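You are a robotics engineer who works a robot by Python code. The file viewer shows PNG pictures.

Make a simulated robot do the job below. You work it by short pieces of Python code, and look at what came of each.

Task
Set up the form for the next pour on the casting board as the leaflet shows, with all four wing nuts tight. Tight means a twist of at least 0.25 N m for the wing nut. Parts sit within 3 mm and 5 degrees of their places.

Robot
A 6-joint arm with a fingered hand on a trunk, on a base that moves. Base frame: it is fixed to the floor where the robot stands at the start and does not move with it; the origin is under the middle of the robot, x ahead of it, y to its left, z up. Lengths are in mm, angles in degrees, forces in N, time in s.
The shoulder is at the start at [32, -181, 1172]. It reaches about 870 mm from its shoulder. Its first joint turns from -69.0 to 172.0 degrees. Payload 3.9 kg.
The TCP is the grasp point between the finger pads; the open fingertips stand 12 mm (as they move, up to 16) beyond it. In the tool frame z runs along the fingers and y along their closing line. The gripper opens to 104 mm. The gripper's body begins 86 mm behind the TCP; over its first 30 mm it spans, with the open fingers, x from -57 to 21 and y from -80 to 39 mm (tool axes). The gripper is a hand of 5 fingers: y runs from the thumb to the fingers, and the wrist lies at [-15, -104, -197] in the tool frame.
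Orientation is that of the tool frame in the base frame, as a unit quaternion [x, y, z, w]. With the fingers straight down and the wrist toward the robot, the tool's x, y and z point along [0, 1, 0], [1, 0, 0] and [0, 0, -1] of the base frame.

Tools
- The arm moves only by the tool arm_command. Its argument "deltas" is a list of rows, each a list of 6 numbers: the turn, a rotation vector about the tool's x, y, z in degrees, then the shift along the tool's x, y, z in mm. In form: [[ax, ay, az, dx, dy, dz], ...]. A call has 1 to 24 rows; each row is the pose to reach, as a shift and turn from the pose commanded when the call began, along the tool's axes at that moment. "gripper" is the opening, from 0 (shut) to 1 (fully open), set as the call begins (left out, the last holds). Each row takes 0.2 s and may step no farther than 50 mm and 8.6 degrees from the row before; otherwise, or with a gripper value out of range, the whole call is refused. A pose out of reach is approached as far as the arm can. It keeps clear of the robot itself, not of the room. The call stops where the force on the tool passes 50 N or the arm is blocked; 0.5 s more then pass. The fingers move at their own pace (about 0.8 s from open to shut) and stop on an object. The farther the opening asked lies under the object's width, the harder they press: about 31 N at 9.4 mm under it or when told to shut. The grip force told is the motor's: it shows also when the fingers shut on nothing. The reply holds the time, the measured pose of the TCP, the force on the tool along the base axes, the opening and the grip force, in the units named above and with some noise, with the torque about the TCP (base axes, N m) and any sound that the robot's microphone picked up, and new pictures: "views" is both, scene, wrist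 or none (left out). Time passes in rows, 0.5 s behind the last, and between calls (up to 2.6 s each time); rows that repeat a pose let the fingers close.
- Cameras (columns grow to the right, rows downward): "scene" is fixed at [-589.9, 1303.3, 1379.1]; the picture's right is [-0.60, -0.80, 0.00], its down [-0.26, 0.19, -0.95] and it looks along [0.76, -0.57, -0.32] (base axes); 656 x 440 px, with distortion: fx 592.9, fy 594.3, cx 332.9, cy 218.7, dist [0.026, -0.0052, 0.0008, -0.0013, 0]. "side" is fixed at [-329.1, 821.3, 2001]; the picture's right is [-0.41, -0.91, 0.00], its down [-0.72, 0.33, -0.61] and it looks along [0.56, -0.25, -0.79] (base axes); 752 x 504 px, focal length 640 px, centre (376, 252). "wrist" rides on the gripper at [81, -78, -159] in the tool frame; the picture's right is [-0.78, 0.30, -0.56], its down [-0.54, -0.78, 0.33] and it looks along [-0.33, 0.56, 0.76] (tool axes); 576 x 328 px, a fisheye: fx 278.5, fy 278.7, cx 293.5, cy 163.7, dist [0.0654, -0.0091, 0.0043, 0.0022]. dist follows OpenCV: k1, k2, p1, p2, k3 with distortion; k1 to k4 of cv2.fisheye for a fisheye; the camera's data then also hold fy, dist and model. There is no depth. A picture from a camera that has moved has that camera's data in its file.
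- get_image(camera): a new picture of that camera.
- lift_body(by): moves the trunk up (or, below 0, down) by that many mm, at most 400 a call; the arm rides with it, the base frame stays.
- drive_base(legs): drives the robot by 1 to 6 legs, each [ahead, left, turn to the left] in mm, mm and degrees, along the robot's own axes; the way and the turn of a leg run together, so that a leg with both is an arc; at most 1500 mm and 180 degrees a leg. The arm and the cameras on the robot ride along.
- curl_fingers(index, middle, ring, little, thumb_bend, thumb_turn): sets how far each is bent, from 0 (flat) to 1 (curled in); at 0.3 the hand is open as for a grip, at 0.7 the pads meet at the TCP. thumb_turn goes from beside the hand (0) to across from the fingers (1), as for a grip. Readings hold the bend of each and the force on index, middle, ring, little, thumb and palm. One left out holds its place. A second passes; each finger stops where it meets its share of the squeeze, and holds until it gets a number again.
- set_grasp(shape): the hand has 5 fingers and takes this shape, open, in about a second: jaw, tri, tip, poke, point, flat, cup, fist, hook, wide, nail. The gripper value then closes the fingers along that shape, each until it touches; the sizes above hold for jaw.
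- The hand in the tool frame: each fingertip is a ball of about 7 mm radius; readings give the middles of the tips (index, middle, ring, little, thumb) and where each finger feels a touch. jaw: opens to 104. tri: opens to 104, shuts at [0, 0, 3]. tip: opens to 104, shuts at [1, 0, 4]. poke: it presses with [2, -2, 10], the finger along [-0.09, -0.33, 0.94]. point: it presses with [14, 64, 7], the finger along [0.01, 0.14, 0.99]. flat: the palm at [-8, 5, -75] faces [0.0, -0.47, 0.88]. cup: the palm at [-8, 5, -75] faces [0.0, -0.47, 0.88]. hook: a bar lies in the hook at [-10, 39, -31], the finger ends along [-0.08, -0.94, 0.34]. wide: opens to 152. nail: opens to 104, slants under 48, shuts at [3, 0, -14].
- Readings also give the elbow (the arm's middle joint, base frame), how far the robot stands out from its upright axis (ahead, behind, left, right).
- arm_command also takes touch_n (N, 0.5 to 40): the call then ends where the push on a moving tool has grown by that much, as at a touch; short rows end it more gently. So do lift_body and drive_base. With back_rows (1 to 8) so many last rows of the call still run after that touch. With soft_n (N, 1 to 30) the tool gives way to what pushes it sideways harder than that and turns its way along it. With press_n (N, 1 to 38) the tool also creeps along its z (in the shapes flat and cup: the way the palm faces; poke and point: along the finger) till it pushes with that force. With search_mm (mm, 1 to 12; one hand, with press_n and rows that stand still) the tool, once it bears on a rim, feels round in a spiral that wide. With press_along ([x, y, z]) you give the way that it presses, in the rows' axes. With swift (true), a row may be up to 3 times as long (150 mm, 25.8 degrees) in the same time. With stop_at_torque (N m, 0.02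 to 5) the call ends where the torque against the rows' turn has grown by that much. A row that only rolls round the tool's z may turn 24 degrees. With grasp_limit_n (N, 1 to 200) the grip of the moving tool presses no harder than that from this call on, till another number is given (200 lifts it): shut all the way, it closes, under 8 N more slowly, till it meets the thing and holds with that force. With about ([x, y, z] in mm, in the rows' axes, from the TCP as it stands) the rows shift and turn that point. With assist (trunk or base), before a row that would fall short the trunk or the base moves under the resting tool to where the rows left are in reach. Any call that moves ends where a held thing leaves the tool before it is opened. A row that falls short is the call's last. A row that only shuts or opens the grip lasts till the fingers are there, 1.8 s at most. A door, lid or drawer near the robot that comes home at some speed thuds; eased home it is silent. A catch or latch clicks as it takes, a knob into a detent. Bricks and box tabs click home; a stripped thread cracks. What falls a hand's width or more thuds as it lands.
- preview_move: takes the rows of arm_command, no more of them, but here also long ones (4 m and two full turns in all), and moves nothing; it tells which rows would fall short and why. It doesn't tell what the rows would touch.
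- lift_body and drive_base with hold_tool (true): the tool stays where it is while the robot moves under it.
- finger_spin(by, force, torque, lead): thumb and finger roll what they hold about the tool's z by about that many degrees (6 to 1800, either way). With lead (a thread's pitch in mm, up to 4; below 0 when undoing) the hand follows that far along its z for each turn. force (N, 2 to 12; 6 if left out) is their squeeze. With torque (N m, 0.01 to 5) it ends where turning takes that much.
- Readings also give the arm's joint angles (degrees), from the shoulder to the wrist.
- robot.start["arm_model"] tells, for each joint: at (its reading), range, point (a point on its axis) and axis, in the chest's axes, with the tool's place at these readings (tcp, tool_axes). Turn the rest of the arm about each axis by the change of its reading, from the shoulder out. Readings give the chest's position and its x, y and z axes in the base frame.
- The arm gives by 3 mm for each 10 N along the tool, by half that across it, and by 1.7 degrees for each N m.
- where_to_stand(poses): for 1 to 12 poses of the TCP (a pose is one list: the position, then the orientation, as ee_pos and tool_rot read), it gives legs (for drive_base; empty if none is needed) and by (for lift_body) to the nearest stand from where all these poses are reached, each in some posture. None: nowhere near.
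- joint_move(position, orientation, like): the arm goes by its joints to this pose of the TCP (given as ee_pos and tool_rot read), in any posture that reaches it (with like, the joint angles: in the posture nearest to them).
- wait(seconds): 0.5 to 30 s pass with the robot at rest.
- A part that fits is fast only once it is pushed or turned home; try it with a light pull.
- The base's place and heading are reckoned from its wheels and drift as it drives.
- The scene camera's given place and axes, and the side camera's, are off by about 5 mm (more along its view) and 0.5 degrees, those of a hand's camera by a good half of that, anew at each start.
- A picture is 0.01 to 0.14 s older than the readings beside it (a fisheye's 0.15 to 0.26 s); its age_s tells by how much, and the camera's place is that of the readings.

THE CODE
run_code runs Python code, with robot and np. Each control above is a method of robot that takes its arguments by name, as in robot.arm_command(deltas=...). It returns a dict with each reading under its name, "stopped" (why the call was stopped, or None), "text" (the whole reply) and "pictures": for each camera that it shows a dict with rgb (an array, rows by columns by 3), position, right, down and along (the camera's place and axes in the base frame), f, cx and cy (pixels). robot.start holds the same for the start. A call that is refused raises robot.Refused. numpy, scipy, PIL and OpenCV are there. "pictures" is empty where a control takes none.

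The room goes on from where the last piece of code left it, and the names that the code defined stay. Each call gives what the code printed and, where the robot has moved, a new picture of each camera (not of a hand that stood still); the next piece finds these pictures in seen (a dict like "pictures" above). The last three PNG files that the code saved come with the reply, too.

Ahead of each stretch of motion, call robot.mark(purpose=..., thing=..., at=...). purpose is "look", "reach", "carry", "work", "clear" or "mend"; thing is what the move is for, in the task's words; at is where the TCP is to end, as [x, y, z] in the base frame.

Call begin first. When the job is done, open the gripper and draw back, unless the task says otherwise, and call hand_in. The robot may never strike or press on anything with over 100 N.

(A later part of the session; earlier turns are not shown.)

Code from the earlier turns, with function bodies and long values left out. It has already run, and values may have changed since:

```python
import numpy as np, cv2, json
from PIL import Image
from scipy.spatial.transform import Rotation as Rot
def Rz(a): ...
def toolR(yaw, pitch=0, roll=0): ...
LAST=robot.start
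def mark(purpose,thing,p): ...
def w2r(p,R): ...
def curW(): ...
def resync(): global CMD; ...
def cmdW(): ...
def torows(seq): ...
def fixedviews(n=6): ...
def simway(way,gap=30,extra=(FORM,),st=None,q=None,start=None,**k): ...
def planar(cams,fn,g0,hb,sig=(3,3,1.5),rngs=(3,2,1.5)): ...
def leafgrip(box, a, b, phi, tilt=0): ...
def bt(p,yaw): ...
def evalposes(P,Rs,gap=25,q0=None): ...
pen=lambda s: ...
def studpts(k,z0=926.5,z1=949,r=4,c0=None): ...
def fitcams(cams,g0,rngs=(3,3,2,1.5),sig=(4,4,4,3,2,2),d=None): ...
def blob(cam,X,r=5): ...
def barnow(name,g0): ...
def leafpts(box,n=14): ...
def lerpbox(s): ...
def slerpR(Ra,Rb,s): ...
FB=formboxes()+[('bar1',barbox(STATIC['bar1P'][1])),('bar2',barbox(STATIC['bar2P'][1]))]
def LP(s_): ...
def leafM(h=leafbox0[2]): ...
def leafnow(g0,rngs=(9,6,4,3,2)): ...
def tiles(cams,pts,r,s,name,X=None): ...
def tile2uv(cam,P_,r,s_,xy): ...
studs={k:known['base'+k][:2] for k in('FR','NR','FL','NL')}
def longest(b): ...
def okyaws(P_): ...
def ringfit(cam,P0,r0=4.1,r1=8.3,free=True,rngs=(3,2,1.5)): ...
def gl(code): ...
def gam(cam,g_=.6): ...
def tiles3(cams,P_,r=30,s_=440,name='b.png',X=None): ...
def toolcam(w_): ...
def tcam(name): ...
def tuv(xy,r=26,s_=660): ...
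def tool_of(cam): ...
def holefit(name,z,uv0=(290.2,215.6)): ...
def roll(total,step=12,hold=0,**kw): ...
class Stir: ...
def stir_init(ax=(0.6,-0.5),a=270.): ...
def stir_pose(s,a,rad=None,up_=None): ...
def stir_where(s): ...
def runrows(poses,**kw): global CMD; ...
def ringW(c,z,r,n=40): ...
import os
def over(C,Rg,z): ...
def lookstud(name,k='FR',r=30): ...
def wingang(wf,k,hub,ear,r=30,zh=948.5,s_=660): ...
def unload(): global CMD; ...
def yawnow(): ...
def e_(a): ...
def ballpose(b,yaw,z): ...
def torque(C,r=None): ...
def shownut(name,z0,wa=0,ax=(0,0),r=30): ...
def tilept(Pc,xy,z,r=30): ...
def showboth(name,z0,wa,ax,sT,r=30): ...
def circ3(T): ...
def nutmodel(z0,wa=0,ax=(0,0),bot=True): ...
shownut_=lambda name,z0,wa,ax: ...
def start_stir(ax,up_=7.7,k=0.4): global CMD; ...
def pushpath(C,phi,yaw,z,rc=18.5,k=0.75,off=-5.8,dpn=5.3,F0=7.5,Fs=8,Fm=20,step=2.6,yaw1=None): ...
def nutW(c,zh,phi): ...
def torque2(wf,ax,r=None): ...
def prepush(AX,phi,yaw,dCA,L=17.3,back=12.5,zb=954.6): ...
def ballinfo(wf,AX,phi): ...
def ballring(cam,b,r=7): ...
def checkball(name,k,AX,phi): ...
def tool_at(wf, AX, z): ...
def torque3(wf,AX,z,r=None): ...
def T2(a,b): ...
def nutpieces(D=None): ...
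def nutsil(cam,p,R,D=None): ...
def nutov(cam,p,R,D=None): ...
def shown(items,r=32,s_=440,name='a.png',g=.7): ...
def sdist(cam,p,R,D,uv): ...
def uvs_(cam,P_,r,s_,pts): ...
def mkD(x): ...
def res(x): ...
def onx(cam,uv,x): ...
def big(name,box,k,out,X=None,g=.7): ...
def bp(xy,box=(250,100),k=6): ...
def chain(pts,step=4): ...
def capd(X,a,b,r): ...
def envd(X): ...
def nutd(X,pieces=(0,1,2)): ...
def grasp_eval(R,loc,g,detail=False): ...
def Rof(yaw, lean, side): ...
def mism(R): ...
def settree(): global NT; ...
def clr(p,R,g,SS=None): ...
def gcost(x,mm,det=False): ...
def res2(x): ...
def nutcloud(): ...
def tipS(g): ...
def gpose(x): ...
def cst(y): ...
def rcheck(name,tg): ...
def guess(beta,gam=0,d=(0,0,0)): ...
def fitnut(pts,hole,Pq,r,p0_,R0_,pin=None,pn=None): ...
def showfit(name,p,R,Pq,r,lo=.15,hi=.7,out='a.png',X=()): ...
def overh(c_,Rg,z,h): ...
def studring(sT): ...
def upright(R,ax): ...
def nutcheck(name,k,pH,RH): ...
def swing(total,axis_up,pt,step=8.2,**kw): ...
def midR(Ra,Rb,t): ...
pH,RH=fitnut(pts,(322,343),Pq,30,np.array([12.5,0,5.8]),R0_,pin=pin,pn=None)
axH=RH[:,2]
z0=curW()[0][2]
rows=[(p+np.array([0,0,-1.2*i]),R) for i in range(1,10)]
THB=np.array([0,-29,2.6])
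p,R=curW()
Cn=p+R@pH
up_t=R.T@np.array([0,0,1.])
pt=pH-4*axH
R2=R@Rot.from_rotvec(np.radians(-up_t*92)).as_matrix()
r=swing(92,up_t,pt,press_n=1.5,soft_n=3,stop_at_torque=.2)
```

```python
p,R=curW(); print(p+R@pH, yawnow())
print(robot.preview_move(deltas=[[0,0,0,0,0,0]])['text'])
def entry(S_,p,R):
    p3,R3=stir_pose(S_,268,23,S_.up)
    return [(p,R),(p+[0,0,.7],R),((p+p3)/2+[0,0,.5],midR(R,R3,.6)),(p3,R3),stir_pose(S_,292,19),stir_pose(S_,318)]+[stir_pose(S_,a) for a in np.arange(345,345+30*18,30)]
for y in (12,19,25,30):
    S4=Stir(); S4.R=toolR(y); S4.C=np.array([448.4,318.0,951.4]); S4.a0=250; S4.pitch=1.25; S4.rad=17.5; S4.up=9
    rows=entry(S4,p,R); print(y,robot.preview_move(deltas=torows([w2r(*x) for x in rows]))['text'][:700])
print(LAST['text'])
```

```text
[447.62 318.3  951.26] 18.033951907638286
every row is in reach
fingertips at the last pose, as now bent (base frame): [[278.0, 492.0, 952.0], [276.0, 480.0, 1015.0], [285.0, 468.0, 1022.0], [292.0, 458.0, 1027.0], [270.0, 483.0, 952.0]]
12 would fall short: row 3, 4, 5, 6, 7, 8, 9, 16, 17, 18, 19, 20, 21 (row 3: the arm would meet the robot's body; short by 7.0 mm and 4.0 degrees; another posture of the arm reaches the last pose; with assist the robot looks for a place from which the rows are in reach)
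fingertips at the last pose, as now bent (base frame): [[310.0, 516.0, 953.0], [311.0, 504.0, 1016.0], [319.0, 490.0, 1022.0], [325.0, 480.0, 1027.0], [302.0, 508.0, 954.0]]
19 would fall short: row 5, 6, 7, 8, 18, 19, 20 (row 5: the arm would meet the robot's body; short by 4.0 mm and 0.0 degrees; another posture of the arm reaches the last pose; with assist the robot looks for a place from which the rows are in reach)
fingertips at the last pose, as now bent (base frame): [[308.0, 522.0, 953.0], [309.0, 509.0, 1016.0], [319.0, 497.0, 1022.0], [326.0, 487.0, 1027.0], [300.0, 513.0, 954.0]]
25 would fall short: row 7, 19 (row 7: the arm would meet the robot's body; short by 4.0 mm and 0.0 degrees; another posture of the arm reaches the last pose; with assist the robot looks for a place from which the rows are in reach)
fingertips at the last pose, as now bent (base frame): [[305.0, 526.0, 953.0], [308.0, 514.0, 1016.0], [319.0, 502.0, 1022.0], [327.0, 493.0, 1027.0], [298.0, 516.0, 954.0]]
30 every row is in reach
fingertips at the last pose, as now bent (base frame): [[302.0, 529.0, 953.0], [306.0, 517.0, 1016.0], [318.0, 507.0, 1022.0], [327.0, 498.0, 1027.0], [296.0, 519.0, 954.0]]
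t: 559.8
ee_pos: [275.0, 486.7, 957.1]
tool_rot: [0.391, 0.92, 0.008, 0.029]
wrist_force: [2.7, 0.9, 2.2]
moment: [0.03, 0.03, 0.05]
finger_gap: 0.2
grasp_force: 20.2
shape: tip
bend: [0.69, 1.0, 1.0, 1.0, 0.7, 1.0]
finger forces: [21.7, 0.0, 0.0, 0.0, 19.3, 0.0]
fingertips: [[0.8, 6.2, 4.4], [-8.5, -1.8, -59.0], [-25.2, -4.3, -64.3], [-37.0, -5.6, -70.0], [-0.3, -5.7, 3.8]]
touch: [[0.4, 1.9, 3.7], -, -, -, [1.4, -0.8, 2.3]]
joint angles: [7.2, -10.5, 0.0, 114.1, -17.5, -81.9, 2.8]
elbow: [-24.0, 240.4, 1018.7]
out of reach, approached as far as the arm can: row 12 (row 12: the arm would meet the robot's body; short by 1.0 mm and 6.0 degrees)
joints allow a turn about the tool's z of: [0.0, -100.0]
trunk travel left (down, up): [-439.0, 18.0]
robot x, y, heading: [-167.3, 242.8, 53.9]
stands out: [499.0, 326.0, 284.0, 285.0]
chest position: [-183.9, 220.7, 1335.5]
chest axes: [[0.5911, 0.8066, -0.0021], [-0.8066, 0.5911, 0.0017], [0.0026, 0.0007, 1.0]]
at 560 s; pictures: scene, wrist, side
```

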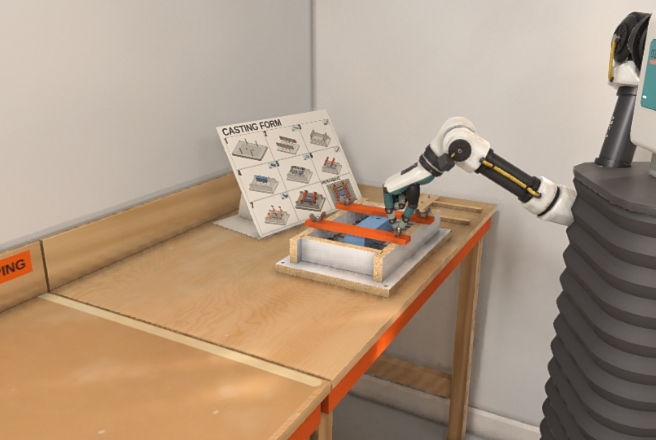

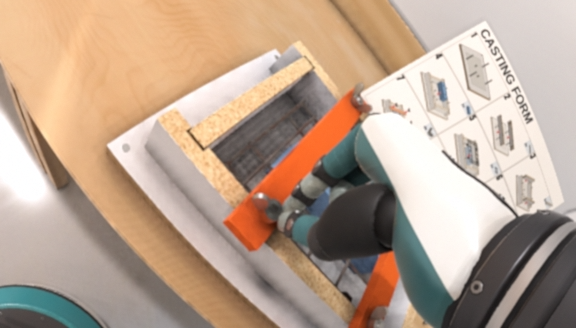

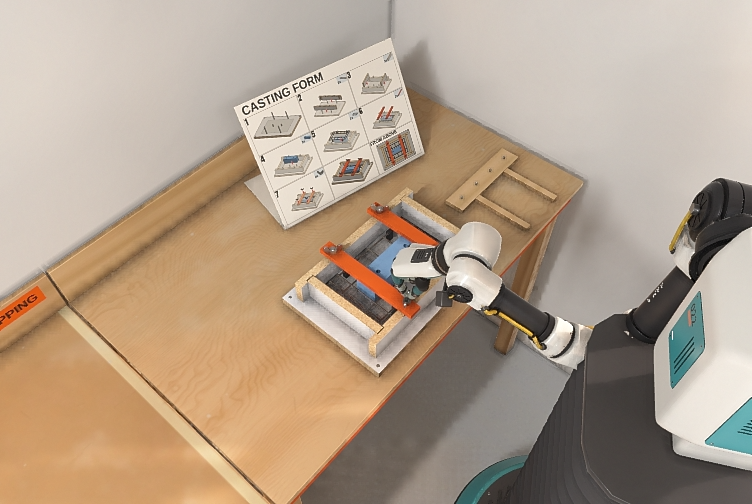

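```python
resync(); p,R=curW()
S4=Stir(); S4.R=toolR(36); S4.C=np.array([448.3,318.0,951.3]); S4.a0=272; S4.pitch=1.0; S4.rad=17.3; S4.up=9.5
def thpose(S_,a,rho,zt,Rr):
    b=S_.C+S_.R@np.array([rho*np.cos(np.radians(a)),rho*np.sin(np.radians(a)),0]); q_=b-Rr@np.array([THB[0],THB[1],0]); q_[2]=zt; return q_,Rr
zt=S4.C[2]+S4.up
rows=[(p,R),(p+[0,0,.8],R),thpose(S4,273,27,zt-1.5,midR(R,S4.R,.36)),thpose(S4,286,22.5,zt-.3,midR(R,S4.R,.72)),stir_pose(S4,308,19),stir_pose(S4,335)]+[stir_pose(S4,a) for a in np.arange(362,362+30*18,30)]
for x in rows[:8]:
    th=x[0]+x[1]@THB-S4.C; ix=x[0]+x[1]@np.array([1,29,3])-S4.C
    print(x[0].round(1),'thumb rho %.1f ang %.0f z %.1f'%(np.hypot(*th[:2]),np.degrees(np.arctan2(th[1],th[0]))%360,th[2]),'index rho %.1f ang %.0f z %.1f'%(np.hypot(*ix[:2]),np.degrees(np.arctan2(ix[1],ix[0]))%360,ix[2]))
tx=robot.preview_move(deltas=torows([w2r(*x) for x in rows]))['text']; print(tx); assert tx.startswith('every row')
mark('work','wing nut',rows[-1][0])
r=runrows(rows,gripper=44/104,grasp_limit_n=200)
print(stir_where(S4),cmdW()[0]-curW()[0]); wf=lookstud('n4h','NL',36)
```

```text
[452.  306.3 957.2] thumb rho 31.5 ang 221 z 2.2 index rho 31.2 ang 357 z 3.9
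[452.  306.3 958. ] thumb rho 31.5 ang 221 z 3.0 index rho 31.2 ang 357 z 4.7
[452.  315.3 959.3] thumb rho 27.0 ang 213 z 4.7 index rho 31.5 ang 19 z 5.6
[452.  325.2 960.5] thumb rho 22.5 ang 200 z 6.3 index rho 36.3 ang 39 z 6.4
[452.8 335.7 960.8] thumb rho 19.0 ang 178 z 6.9 index rho 44.9 ang 52 z 6.5
[456.6 343.4 960.8] thumb rho 17.3 ang 151 z 6.9 index rho 53.4 ang 54 z 6.5
[462.1 349.4 960.8] thumb rho 17.3 ang 124 z 6.9 index rho 61.4 ang 53 z 6.5
[470.6 352.3 960.7] thumb rho 17.3 ang 94 z 6.8 index rho 69.0 ang 49 z 6.4
every row is in reach
fingertips at the last pose, as now bent (base frame): [[299.0, 528.0, 953.0], [304.0, 516.0, 1016.0], [318.0, 507.0, 1022.0], [327.0, 500.0, 1027.0], [294.0, 517.0, 954.0]]
rows 24 sv 83 margin 13 elbow z 1016 vmin 185 dq 6 q [ 15.  -0. 108.   5. -86.  -7.]
t 566.1 stop None | tcp [491.  350.2 959.2] yaw 37.1 z [-0.009, 0.002, -1.0] F [0.4 1.9 0.6] M [-0.    0.02 -0.04] gap 39.2 gf 0.0 ff [0.0, 0.0, 0.1, 0.1, 2.3, 0.0]
   > touch: [-, -, -, -, [-2.6, -33.8, 0.0]]
   > joints allow a turn about the tool's z of: [20.0, -80.0]
(np.float64(141.65074549090772), np.float64(18.016644008615984), np.float64(8.146702227295576)) [-1.79 -2.73  0.06]
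cam [ 3.39  2.31  1.87 -0.41  0.15  0.56] sd [0.22 0.3  0.26 0.06 0.07 0.04]
tool [491.87 331.87 960.94] 35.17031843983862 arm [489.1  330.19 959.29]
at 567 s; pictures: scene, wrist, side, a.png, b.png
```

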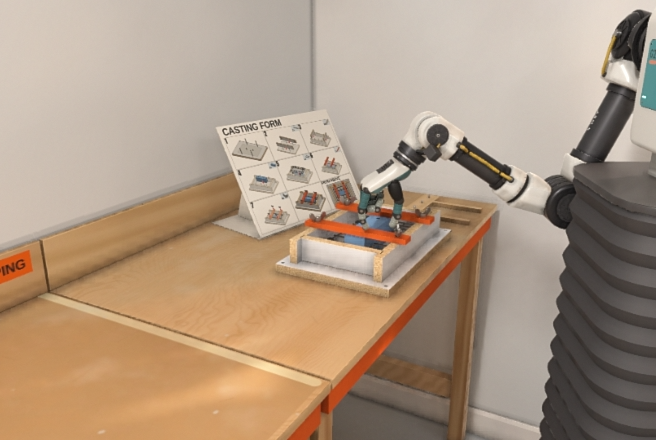

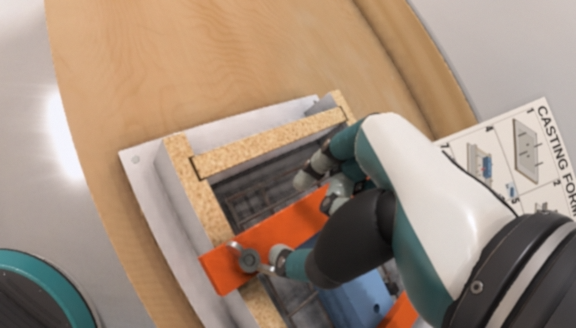

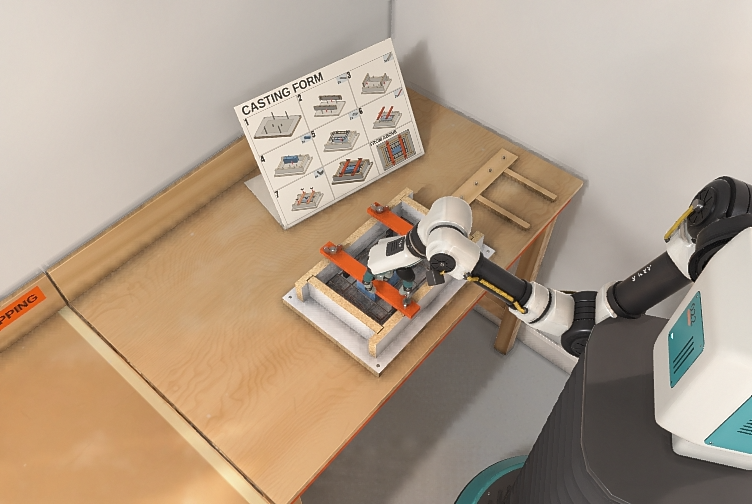

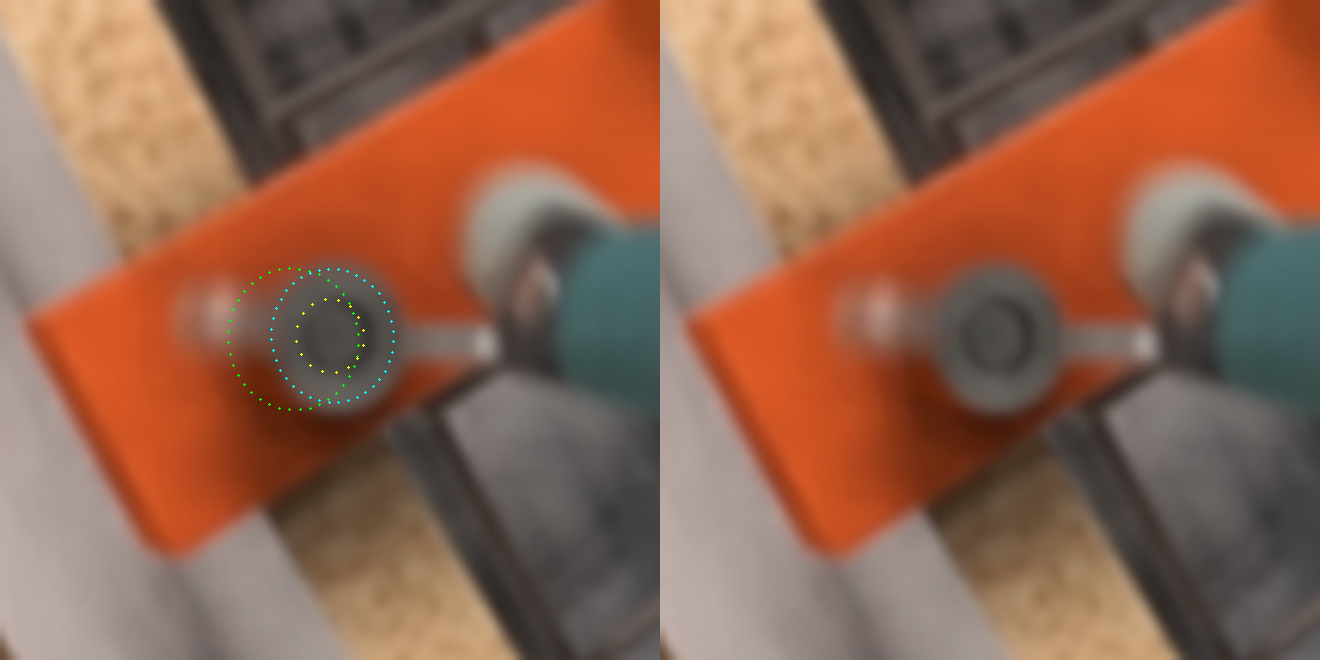

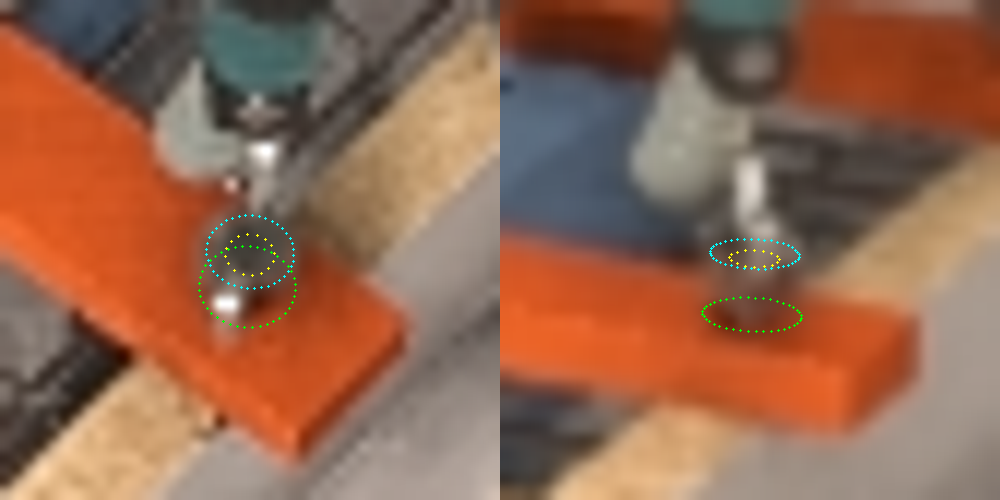

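```python
S4.up=8.7; S4.pitch=1.25; S4.rad=17.0
rows=[stir_pose(S4,a) for a in np.arange(902,902+30*22,30)]
tx=robot.preview_move(deltas=torows([w2r(*x) for x in rows]))['text']; assert tx.startswith('every row'),tx
mark('work','wing nut',rows[-1][0])
r=runrows(rows); print(stir_where(S4))
F=np.array(r['wrist_force'])
if r['stopped'] is None and np.hypot(F[0],F[1])<6.5:
    a_=902+30*22
    rows=[stir_pose(S4,a) for a in np.arange(a_,a_+25*20,25)]
    r=runrows(rows,touch_n=8); print(stir_where(S4),r['fingertips'])
wf=lookstud('n4i','NL',36)
```

```text
rows 22 sv 83 margin 16 elbow z 1016 vmin 184 dq 2 q [ 16.  -3. 106.   2. -85.  -8.]
t 572.0 stop None | tcp [485.9 367.2 953.8] yaw 36.9 z [-0.01, -0.002, -1.0] F [-2.   1.4  1. ] M [-0.02  0.02 -0.07] gap 41.3 gf 0.1 ff [0.1, 0.1, 0.1, 0.0, 2.2, 0.0]
   > touch: [-, -, -, -, [-3.4, -29.6, -3.7]]
   > joints allow a turn about the tool's z of: [10.0, -90.0]
(np.float64(81.4549897060164), np.float64(17.48046190203155), np.float64(2.8308561639856857))
rows 20 sv 84 margin 16 elbow z 1016 vmin 184 dq 3 q [ 11.  -1. 112.   4. -86.  -7.]
t 576.0 stop stopped in row 12: the force on the tool changed by as much as was asked; the commanded pose now lies on the row's line, as far along as the tool got | tcp [457.2 360.2 952. ] yaw 37.8 z [-0.016, -0.01, -1.0] F [-3.5 -7.2  0.5] M [-0.04  0.03  0.13] gap 45.1 gf 0.1 ff [0.1, 0.0, 0.1, 0.0, 6.9, 0.1]
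   > touch: [-, -, -, -, [2.4, -27.5, 3.1]]
   > joints allow a turn about the tool's z of: [0.0, -80.0]
   > stopped in row 12: the force on the tool changed by as much as was asked; the commanded pose now lies on the row's line, as far along as the tool got
(np.float64(324.68166683132006), np.float64(16.878449225988422), np.float64(1.2942290791780804)) [[0.0, 28.9, 4.8], [-9.1, -4.5, -48.5], [-24.8, -7.4, -54.7], [-36.4, -9.6, -61.7], [1.2, -31.8, 2.8]]
cam [ 4.02  1.91  0.86 -0.16  0.35  0.43] sd [0.27 0.41 0.35 0.08 0.09 0.04]
tool [460.04 343.5  954.64] 36.201141368931815 arm [455.55 340.75 952.05]
at 576 s; pictures: scene, wrist, side, a.png, b.png
```

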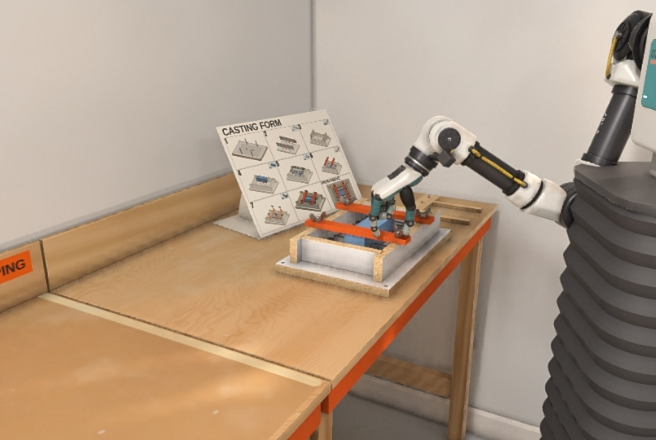

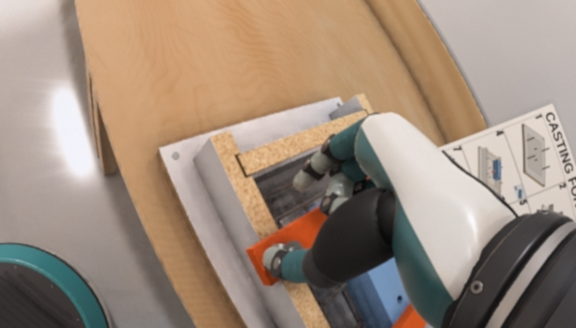

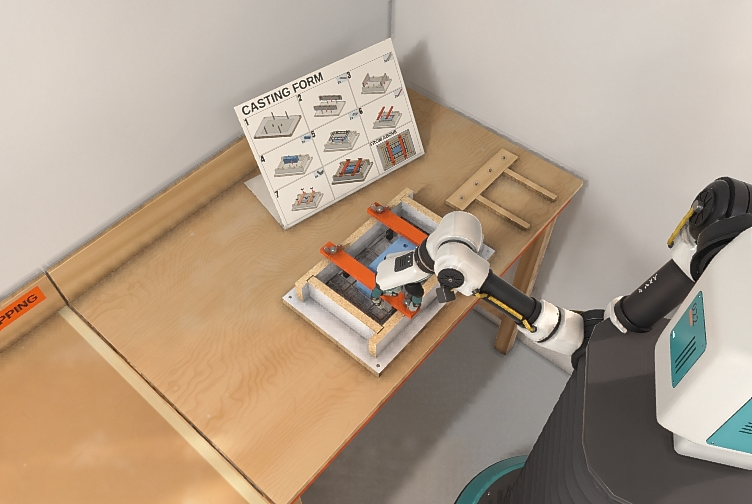

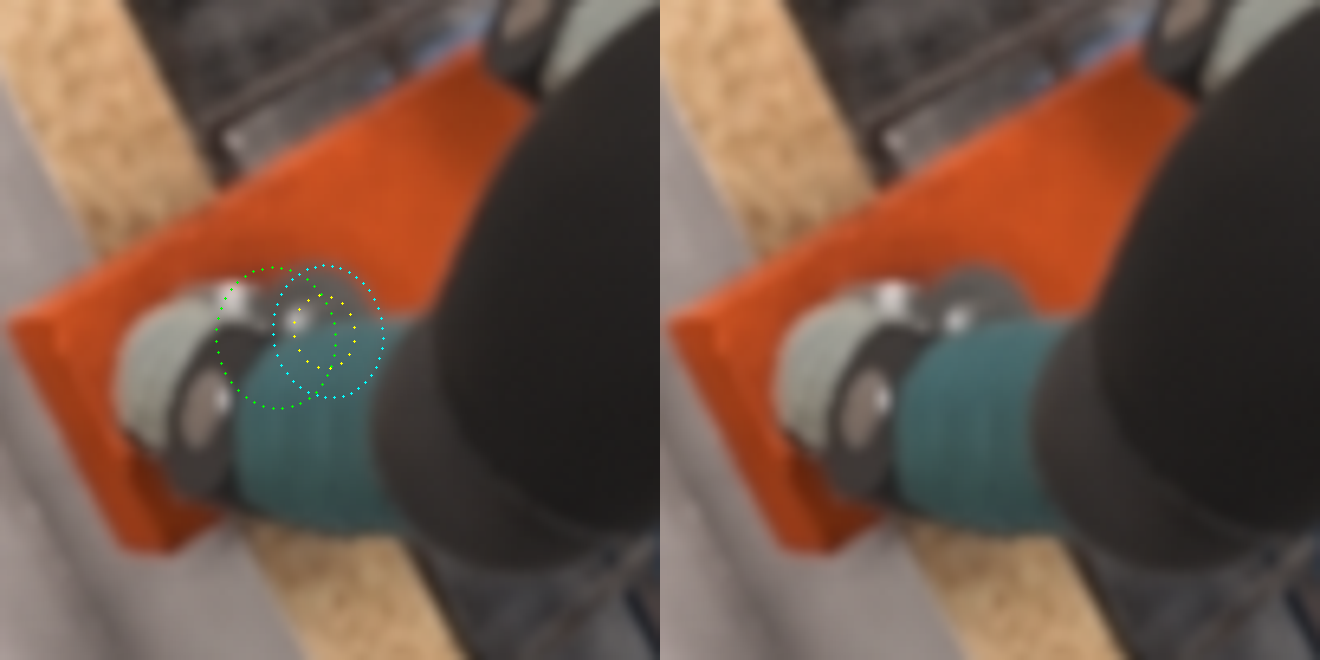

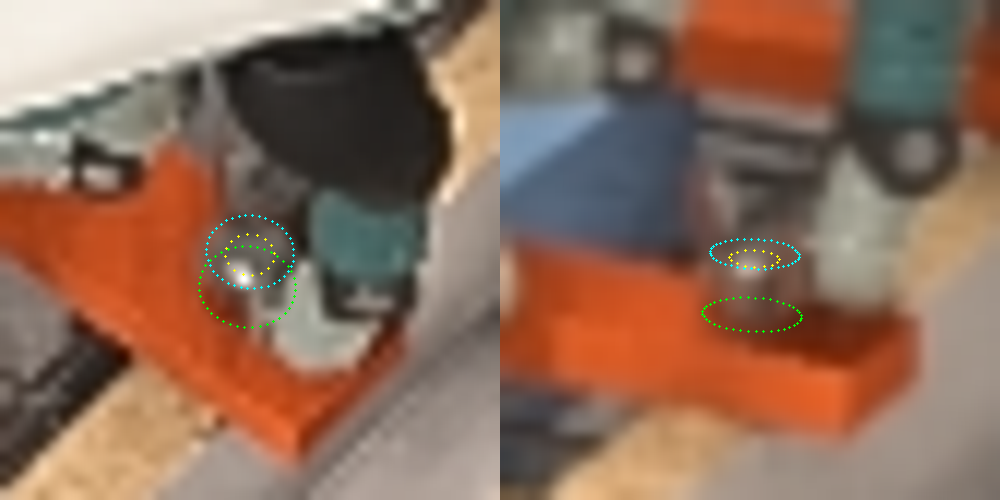

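```python
wingang(wf,'NL',(323,332),[((232,297),959.5)],r=36)
AX4=np.array([452.7,320.2,948.6]); torque(S4.C); torque2(wf,AX4[:2])
pT,RT=tool_of(wf); b=pT+RT@np.array(LAST['fingertips'][4])-AX4; print(b,'s',b[:2]@e_(137)[:2],'back',-b[:2]@e_(47)[:2])
X=nutW(AX4,948.6,137); fv=fixedviews(); ims=[]
for cam in (wf,fv[0],fv[1]):
    tiles([cam],[np.array([*studs['NL'],952.])],30,460,'t.png',X+[(ballring(cam,b+AX4),(255,255,0))]); ims.append(np.array(Image.open('t.png')))
os.remove('t.png'); Image.fromarray(np.hstack(ims)).save('a.png')
```

```text
hub [452.7 320.  948.5]
(232, 297) 959.5 rho 18.3 ang 141.7
F [-3.6 -7.1  0.5] torque by sensor 0.160 by thumb lever 0.153 thumb rho 19.6 ang 166.2 z 949.8 thumb in tool [1.2, -31.8, 2.8]
camera-based torque: by sensor 0.161 | by touch 0.149 (rho 18.6 ang 151 z 952.0) | by ball 0.156 (rho 19.8 ang 164 z 952.4)
[-19.07   5.46   3.82] s 17.667325961786453 back 9.01260769946167
at 576 s; pictures: a.png
```

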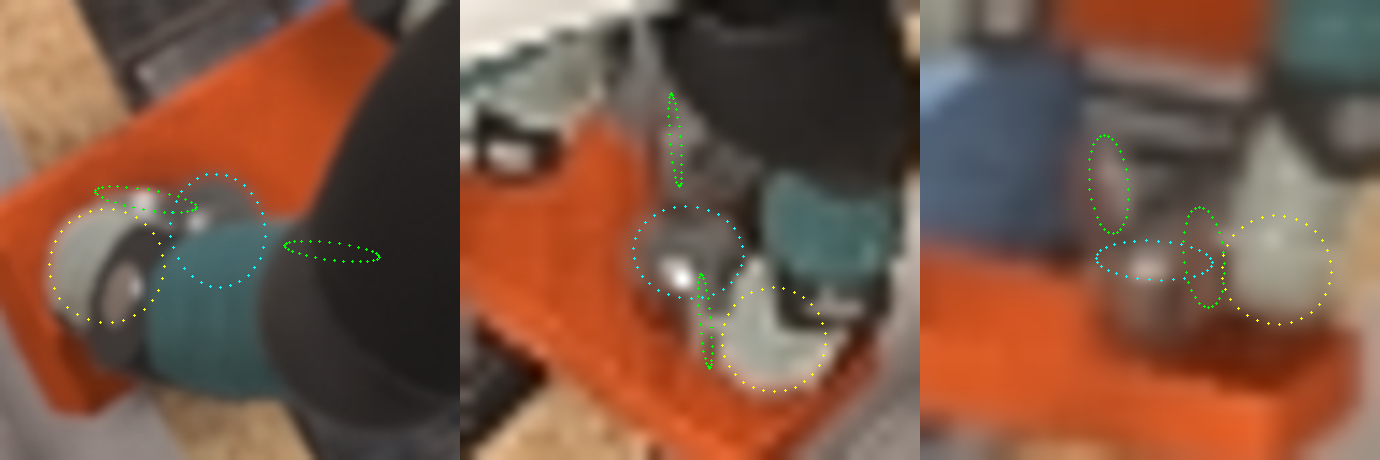

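```python
p,R=cmdW(); p1=p-e_(50)*7.5-e_(140)*2.6+[0,0,1.3]
rows=[(p-e_(50)*5.5,R),(p1,R)]; rows+=[rows[-1]]*3
tx=robot.preview_move(deltas=torows([w2r(*x) for x in rows]))['text']; print(tx[:300]); assert tx.startswith('every row'),tx
mark('work','wing nut',p1)
r=runrows(rows); print(r['fingertips'],cmdW()[0]-curW()[0]); wf=checkball('n4j','NL',AX4,140)
```

```text
every row is in reach
fingertips at the last pose, as now bent (base frame): [[278.0, 541.0, 950.0], [271.0, 509.0, 1002.0], [284.0, 499.0, 1009.0], [293.0, 492.0, 1016.0], [249.0, 488.0, 952.0]]
rows 5 sv 85 margin 17 elbow z 1019 vmin 208 dq 1 q [ 11.  -5. 112.   1. -88.  -9.]
t 577.5 stop None | tcp [455.  355.9 953.1] yaw 37.7 z [-0.015, -0.009, -1.0] F [-1.3 -0.6 -1. ] M [ 0.03 -0.05  0.01] gap 41.0 gf 0.0 ff [0.1, 0.0, 0.1, 0.0, 2.2, 0.0]
   > mean force: [-1.37, -3.25, -1.43]
   > touch: [-, -, -, -, [3.0, -20.8, 2.5]]
   > joints allow a turn about the tool's z of: [10.0, -80.0]
[[0.0, 28.9, 4.8], [-9.1, -4.5, -48.5], [-24.8, -7.4, -54.7], [-36.4, -9.6, -61.7], [0.6, -27.1, 3.3]] [-0.55 -3.19  0.2 ]
cam [ 4.1   1.86  0.03 -0.43  0.25  0.33] sd [0.23 0.39 0.33 0.07 0.08 0.04]
cam [457.09 337.32 954.45] arm [453.26 336.52 953.15]
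ball L 14.6 back 12.3 z 952.4 by reading [ 1.2  1.6 -0.7]
at 578 s; pictures: scene, wrist, side, a.png
```

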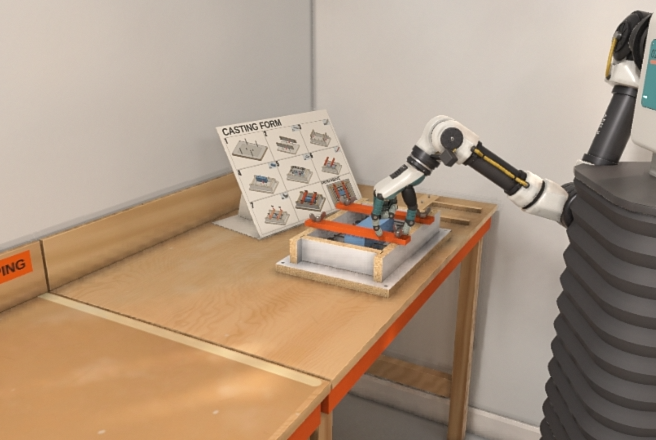

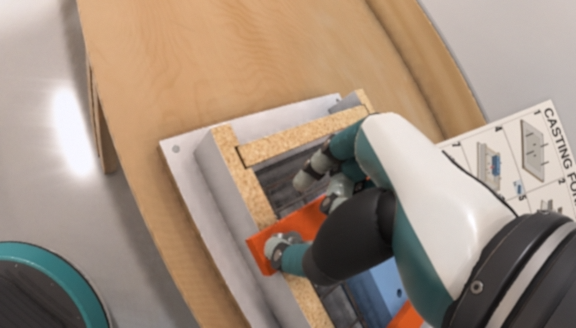

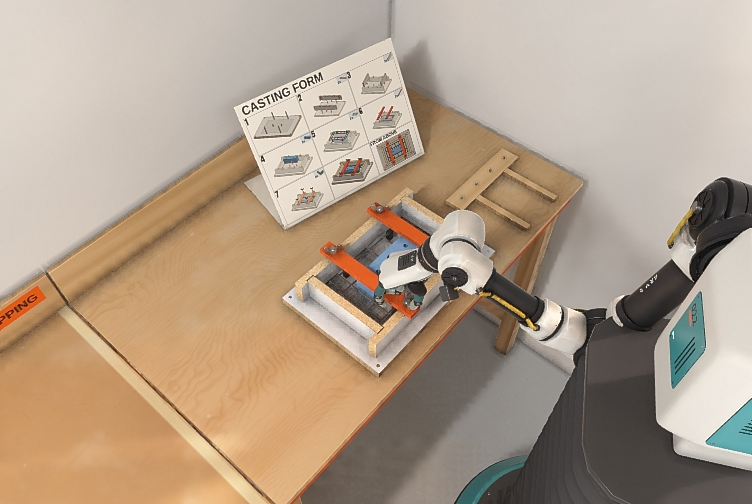

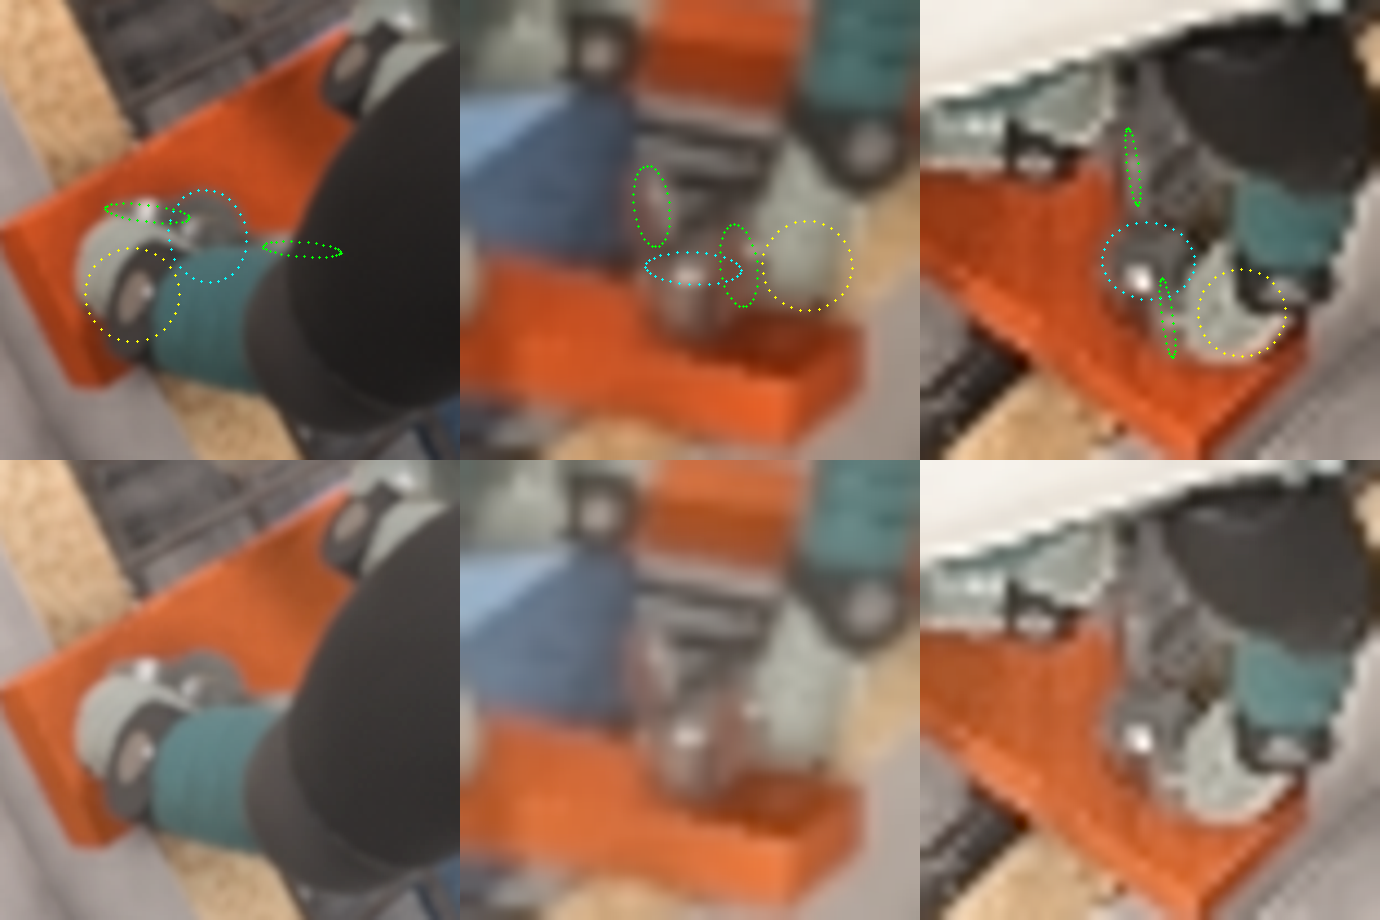

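```python
resync(); p,R=cmdW(); Rr=R.copy()
b0=p+R@np.array([THB[0],THB[1],0])-S4.C; print(b0[:2]@e_(140)[:2],b0[:2]@e_(50)[:2])
L_=[]
for F_ in np.linspace(0,25,200):
    f=140-max(0,F_-10)*2.9; t=F_/25
    ah=np.interp(F_,[0,3,25],[b0[:2]@e_(50)[:2],-3.5+1.65,-3.5+.55*25])-.7
    L_.append(S4.C*[1,1,0]+(b0[:2]@e_(140)[:2]+1.5*t)*e_(f)+ah*e_(f-90))
L_=np.array(L_); s_=np.concatenate([[0],np.cumsum(np.linalg.norm(np.diff(L_,axis=0),axis=1))]); n=int(np.ceil(s_[-1]/3)); tt=np.linspace(0,s_[-1],n+1)[1:]
rows=[]
for i,t in enumerate(tt):
    b=np.array([np.interp(t,s_,L_[:,j]) for j in range(3)]); q_=b-Rr@np.array([THB[0],THB[1],0]); q_[2]=p[2]+min(1.8,.9*(i+1)); rows.append((q_,Rr))
rows+=[rows[-1]]*4; print(s_[-1],len(rows),rows[-1][0])
tx=robot.preview_move(deltas=torows([w2r(*x) for x in rows]))['text']; print(tx[:300]); assert tx.startswith('every row'),tx
mark('work','wing nut',rows[-1][0])
r=runrows(rows); print(r['fingertips'],r['bend'],cmdW()[0]-curW()[0])
wf=lookstud('n4k','NL',36); torque(S4.C); torque2(wf,AX4[:2])
```

```text
14.80970647724412 -10.829437385785393
33.47328064100032 16 [479.21 352.58 954.95]
every row is in reach
fingertips at the last pose, as now bent (base frame): [[295.0, 567.0, 952.0], [288.0, 534.0, 1004.0], [301.0, 524.0, 1011.0], [310.0, 518.0, 1018.0], [268.0, 518.0, 953.0]]
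rows 16 sv 86 margin 16 elbow z 1021 vmin 213 dq 1 q [ 16.  -6. 105.   0. -86.  -9.]
t 581.2 stop None | tcp [472.6 368.6 954.9] yaw 37.3 z [-0.028, -0.016, -0.999] F [-24.6 -11.1   2.9] M [-0.09  0.17 -0.21] gap 44.8 gf 0.0 ff [0.0, 0.0, 0.0, 0.0, 26.7, 0.0]
   > mean force: [-15.46, -20.29, 2.72]
   > touch: [-, -, -, -, [0.0, -33.8, 2.6]]
   > joints allow a turn about the tool's z of: [10.0, -80.0]
[[0.0, 28.9, 4.8], [-9.1, -4.5, -48.5], [-24.8, -7.4, -54.7], [-36.4, -9.6, -61.7], [2.2, -38.2, 2.5]] [0.52, 0.93, 0.95, 0.96, 0.53, 0.99] [ 8.14  3.71 -0.01]
cam [ 4.5   0.83  1.58 -0.1   0.19  0.4 ] sd [0.28 0.35 0.29 0.07 0.08 0.04]
tool [475.62 349.2  956.28] 35.856571656871054 arm [471.07 348.87 954.96]
F [-22.8 -11.5   2.7] torque by sensor 0.232 by thumb lever 0.336 thumb rho 13.7 ang 133.1 z 953.7 thumb in tool [2.2, -38.2, 2.5]
camera-based torque: by sensor 0.188 | by touch 0.261 (rho 10.2 ang 116 z 954.7) | by ball 0.299 (rho 12.6 ang 138 z 955.0)
at 581 s; pictures: scene, wrist, side, a.png, b.png
```

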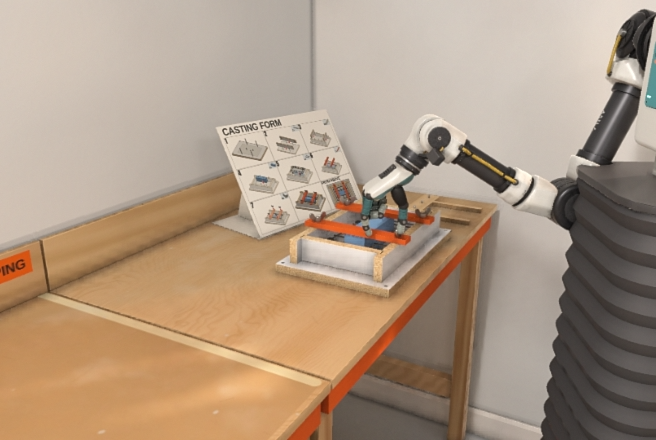

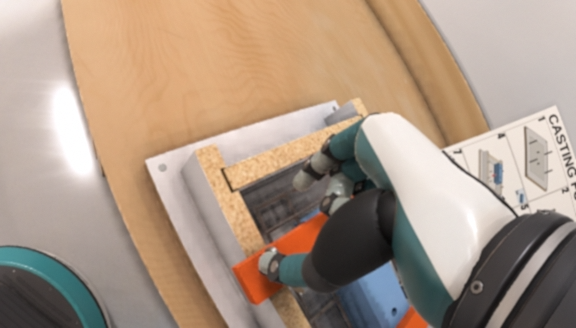

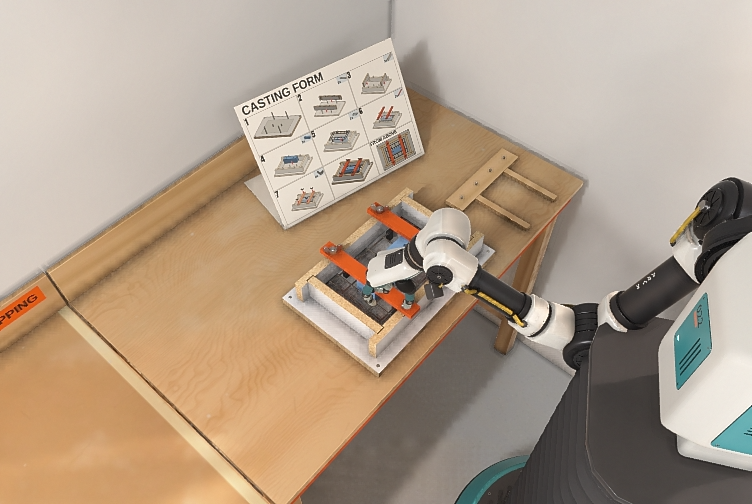

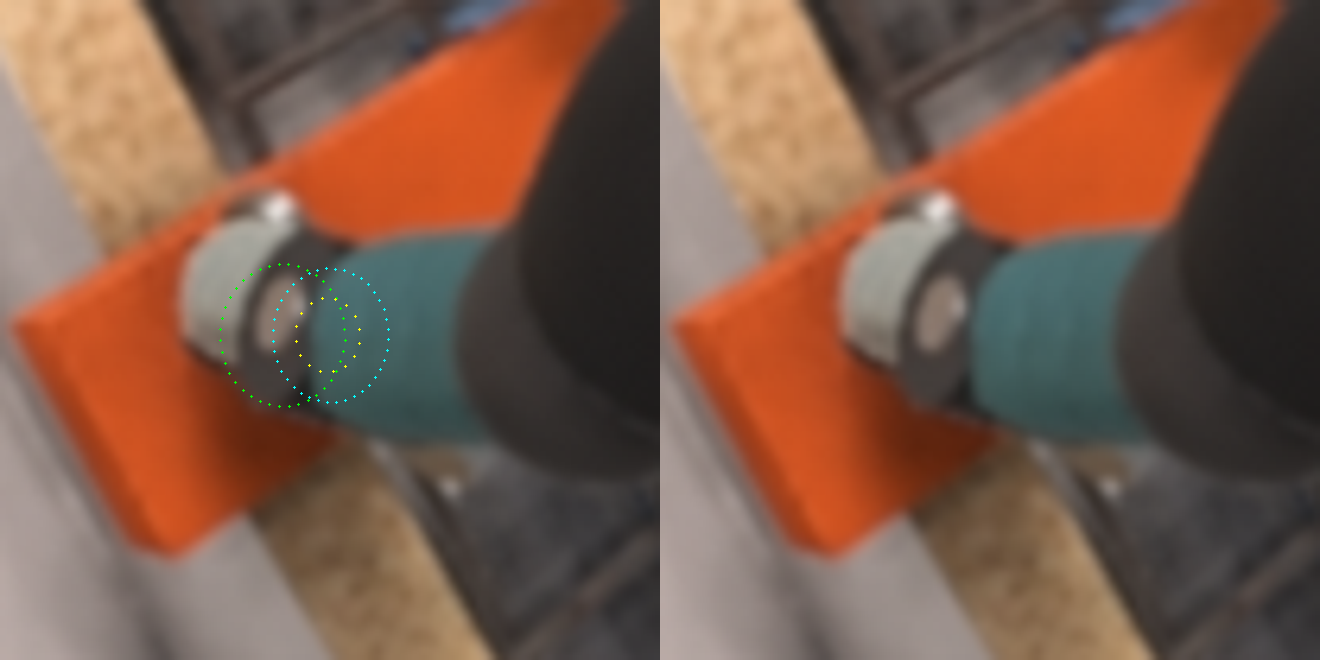

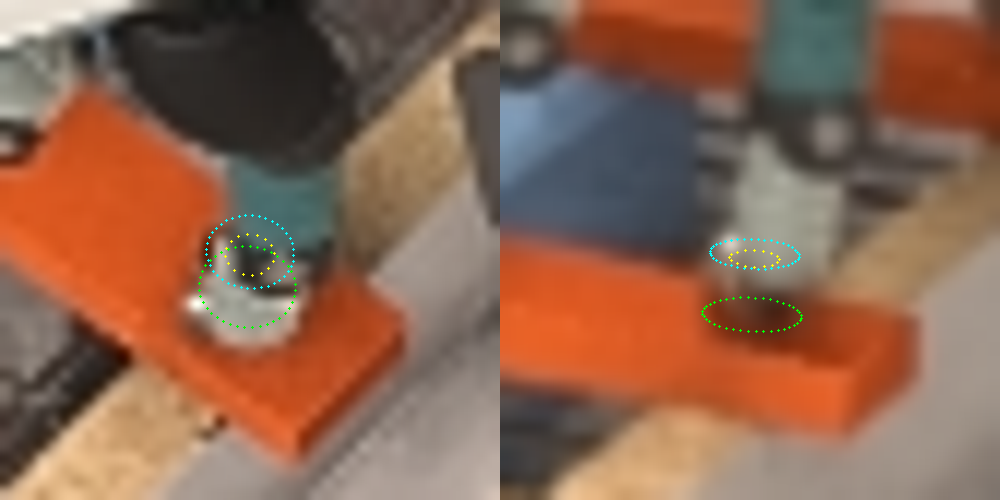

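```python
wingang(wf,'NL',(323,334),[((280,207),959.5),((450,487),959.5),((435,480),957)],r=36)
p,R=cmdW(); R5=toolR(31)@ (toolR(yawnow()).T@toolR(yawnow()))
R5=Rz(-5)@R
def nomb(b,z): q_=S4.C*[1,1,0]+b-R5@np.array([THB[0],THB[1],0]); q_[2]=z; return q_,R5
pe=nomb(17.3*e_(104)-12.5*e_(14),p[2])
pm=(p-e_(26)*13,midR(R,R5,.4)); pm2=(p-e_(24)*23,midR(R,R5,.8))
rows=[(p-e_(26)*6,R),pm,pm2,pe]+[pe]*3; print([x[0].round(1) for x in rows[:4]])
tx=robot.preview_move(deltas=torows([w2r(*x) for x in rows+[nomb(np.array([0,18.5,0]),p[2]),nomb(np.array([12.2,17.7,0]),p[2])]]))['text']; print(tx[:300])
```

```text
hub [452.4 320.3 948.5]
(280, 207) 959.5 rho 17.1 ang 100.2
(450, 487) 959.5 rho 18.4 ang -93.4
(435, 480) 957 rho 17.8 ang -93.0
[array([473.8, 350. , 955. ]), array([467.5, 346.9, 955. ]), array([458.2, 343.2, 955. ]), array([456.7, 347. , 955. ])]
every row is in reach
fingertips at the last pose, as now bent (base frame): [[303.0, 567.0, 952.0], [293.0, 535.0, 1004.0], [305.0, 524.0, 1011.0], [313.0, 516.0, 1018.0], [265.0, 512.0, 953.0]]
at 581 s; pictures: scene, wrist, side
```

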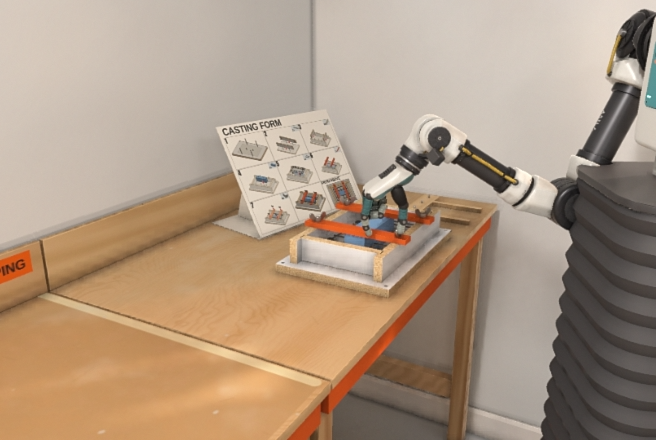

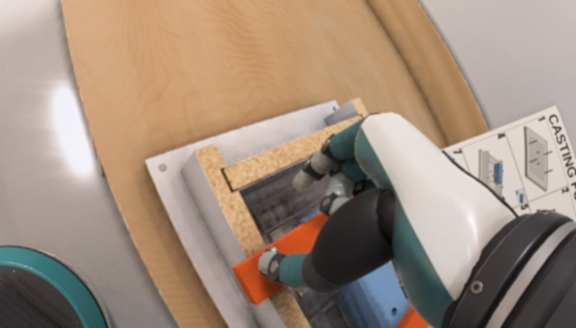

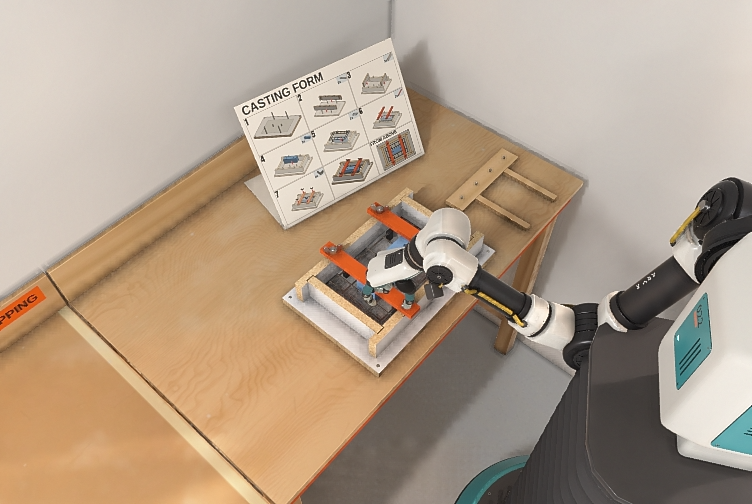

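```python
pe=nomb(17.0*e_(93)-12.5*e_(3),p[2]-.3)
pm=(p-e_(26)*13,midR(R,R5,.4)); pm2=(p-e_(22)*21,midR(R,R5,.8))
rows=[(p-e_(26)*6,R),pm,pm2,pe]+[pe]*3; print([x[0].round(1) for x in rows[:4]])
tx=robot.preview_move(deltas=torows([w2r(*x) for x in rows]))['text']; assert tx.startswith('every row'),tx
mark('work','wing nut',pe[0])
r=runrows(rows); print(r['fingertips'],cmdW()[0]-curW()[0]); wf=checkball('n4l','NL',AX4,93)
```

```text
[array([473.8, 350. , 955. ]), array([467.5, 346.9, 955. ]), array([459.7, 344.7, 955. ]), array([459.6, 349.5, 954.7])]
rows 7 sv 90 margin 14 elbow z 1026 vmin 220 dq 2 q [ 14.  -9. 107.  -6. -85.  -6.]
t 583.1 stop None | tcp [459.6 366.1 955.3] yaw 32.6 z [-0.02, -0.004, -1.0] F [-5.6 -5.7  0. ] M [ 0.04 -0.02  0.01] gap 38.2 gf 0.1 ff [0.0, 0.0, 0.0, 0.0, 7.3, 0.0]
   > mean force: [-5.88, -10.61, -2.74]
   > touch: [-, -, -, -, [-2.4, -19.2, 2.0]]
   > joints allow a turn about the tool's z of: [0.0, -90.0]
[[0.0, 28.9, 4.8], [-9.1, -4.5, -48.5], [-24.8, -7.4, -54.7], [-36.4, -9.6, -61.7], [-1.1, -24.4, 1.5]] [ 1.63  2.85 -0.7 ]
cam [ 3.64  0.86  0.05 -0.19  0.1   0.41] sd [0.23 0.36 0.3  0.06 0.08 0.04]
cam [461.33 347.03 955.89] arm [457.99 346.68 955.35]
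ball L 12.7 back 15.6 z 953.8 by reading [4.5 1.4 1. ]
at 583 s; pictures: scene, wrist, side, a.png
```

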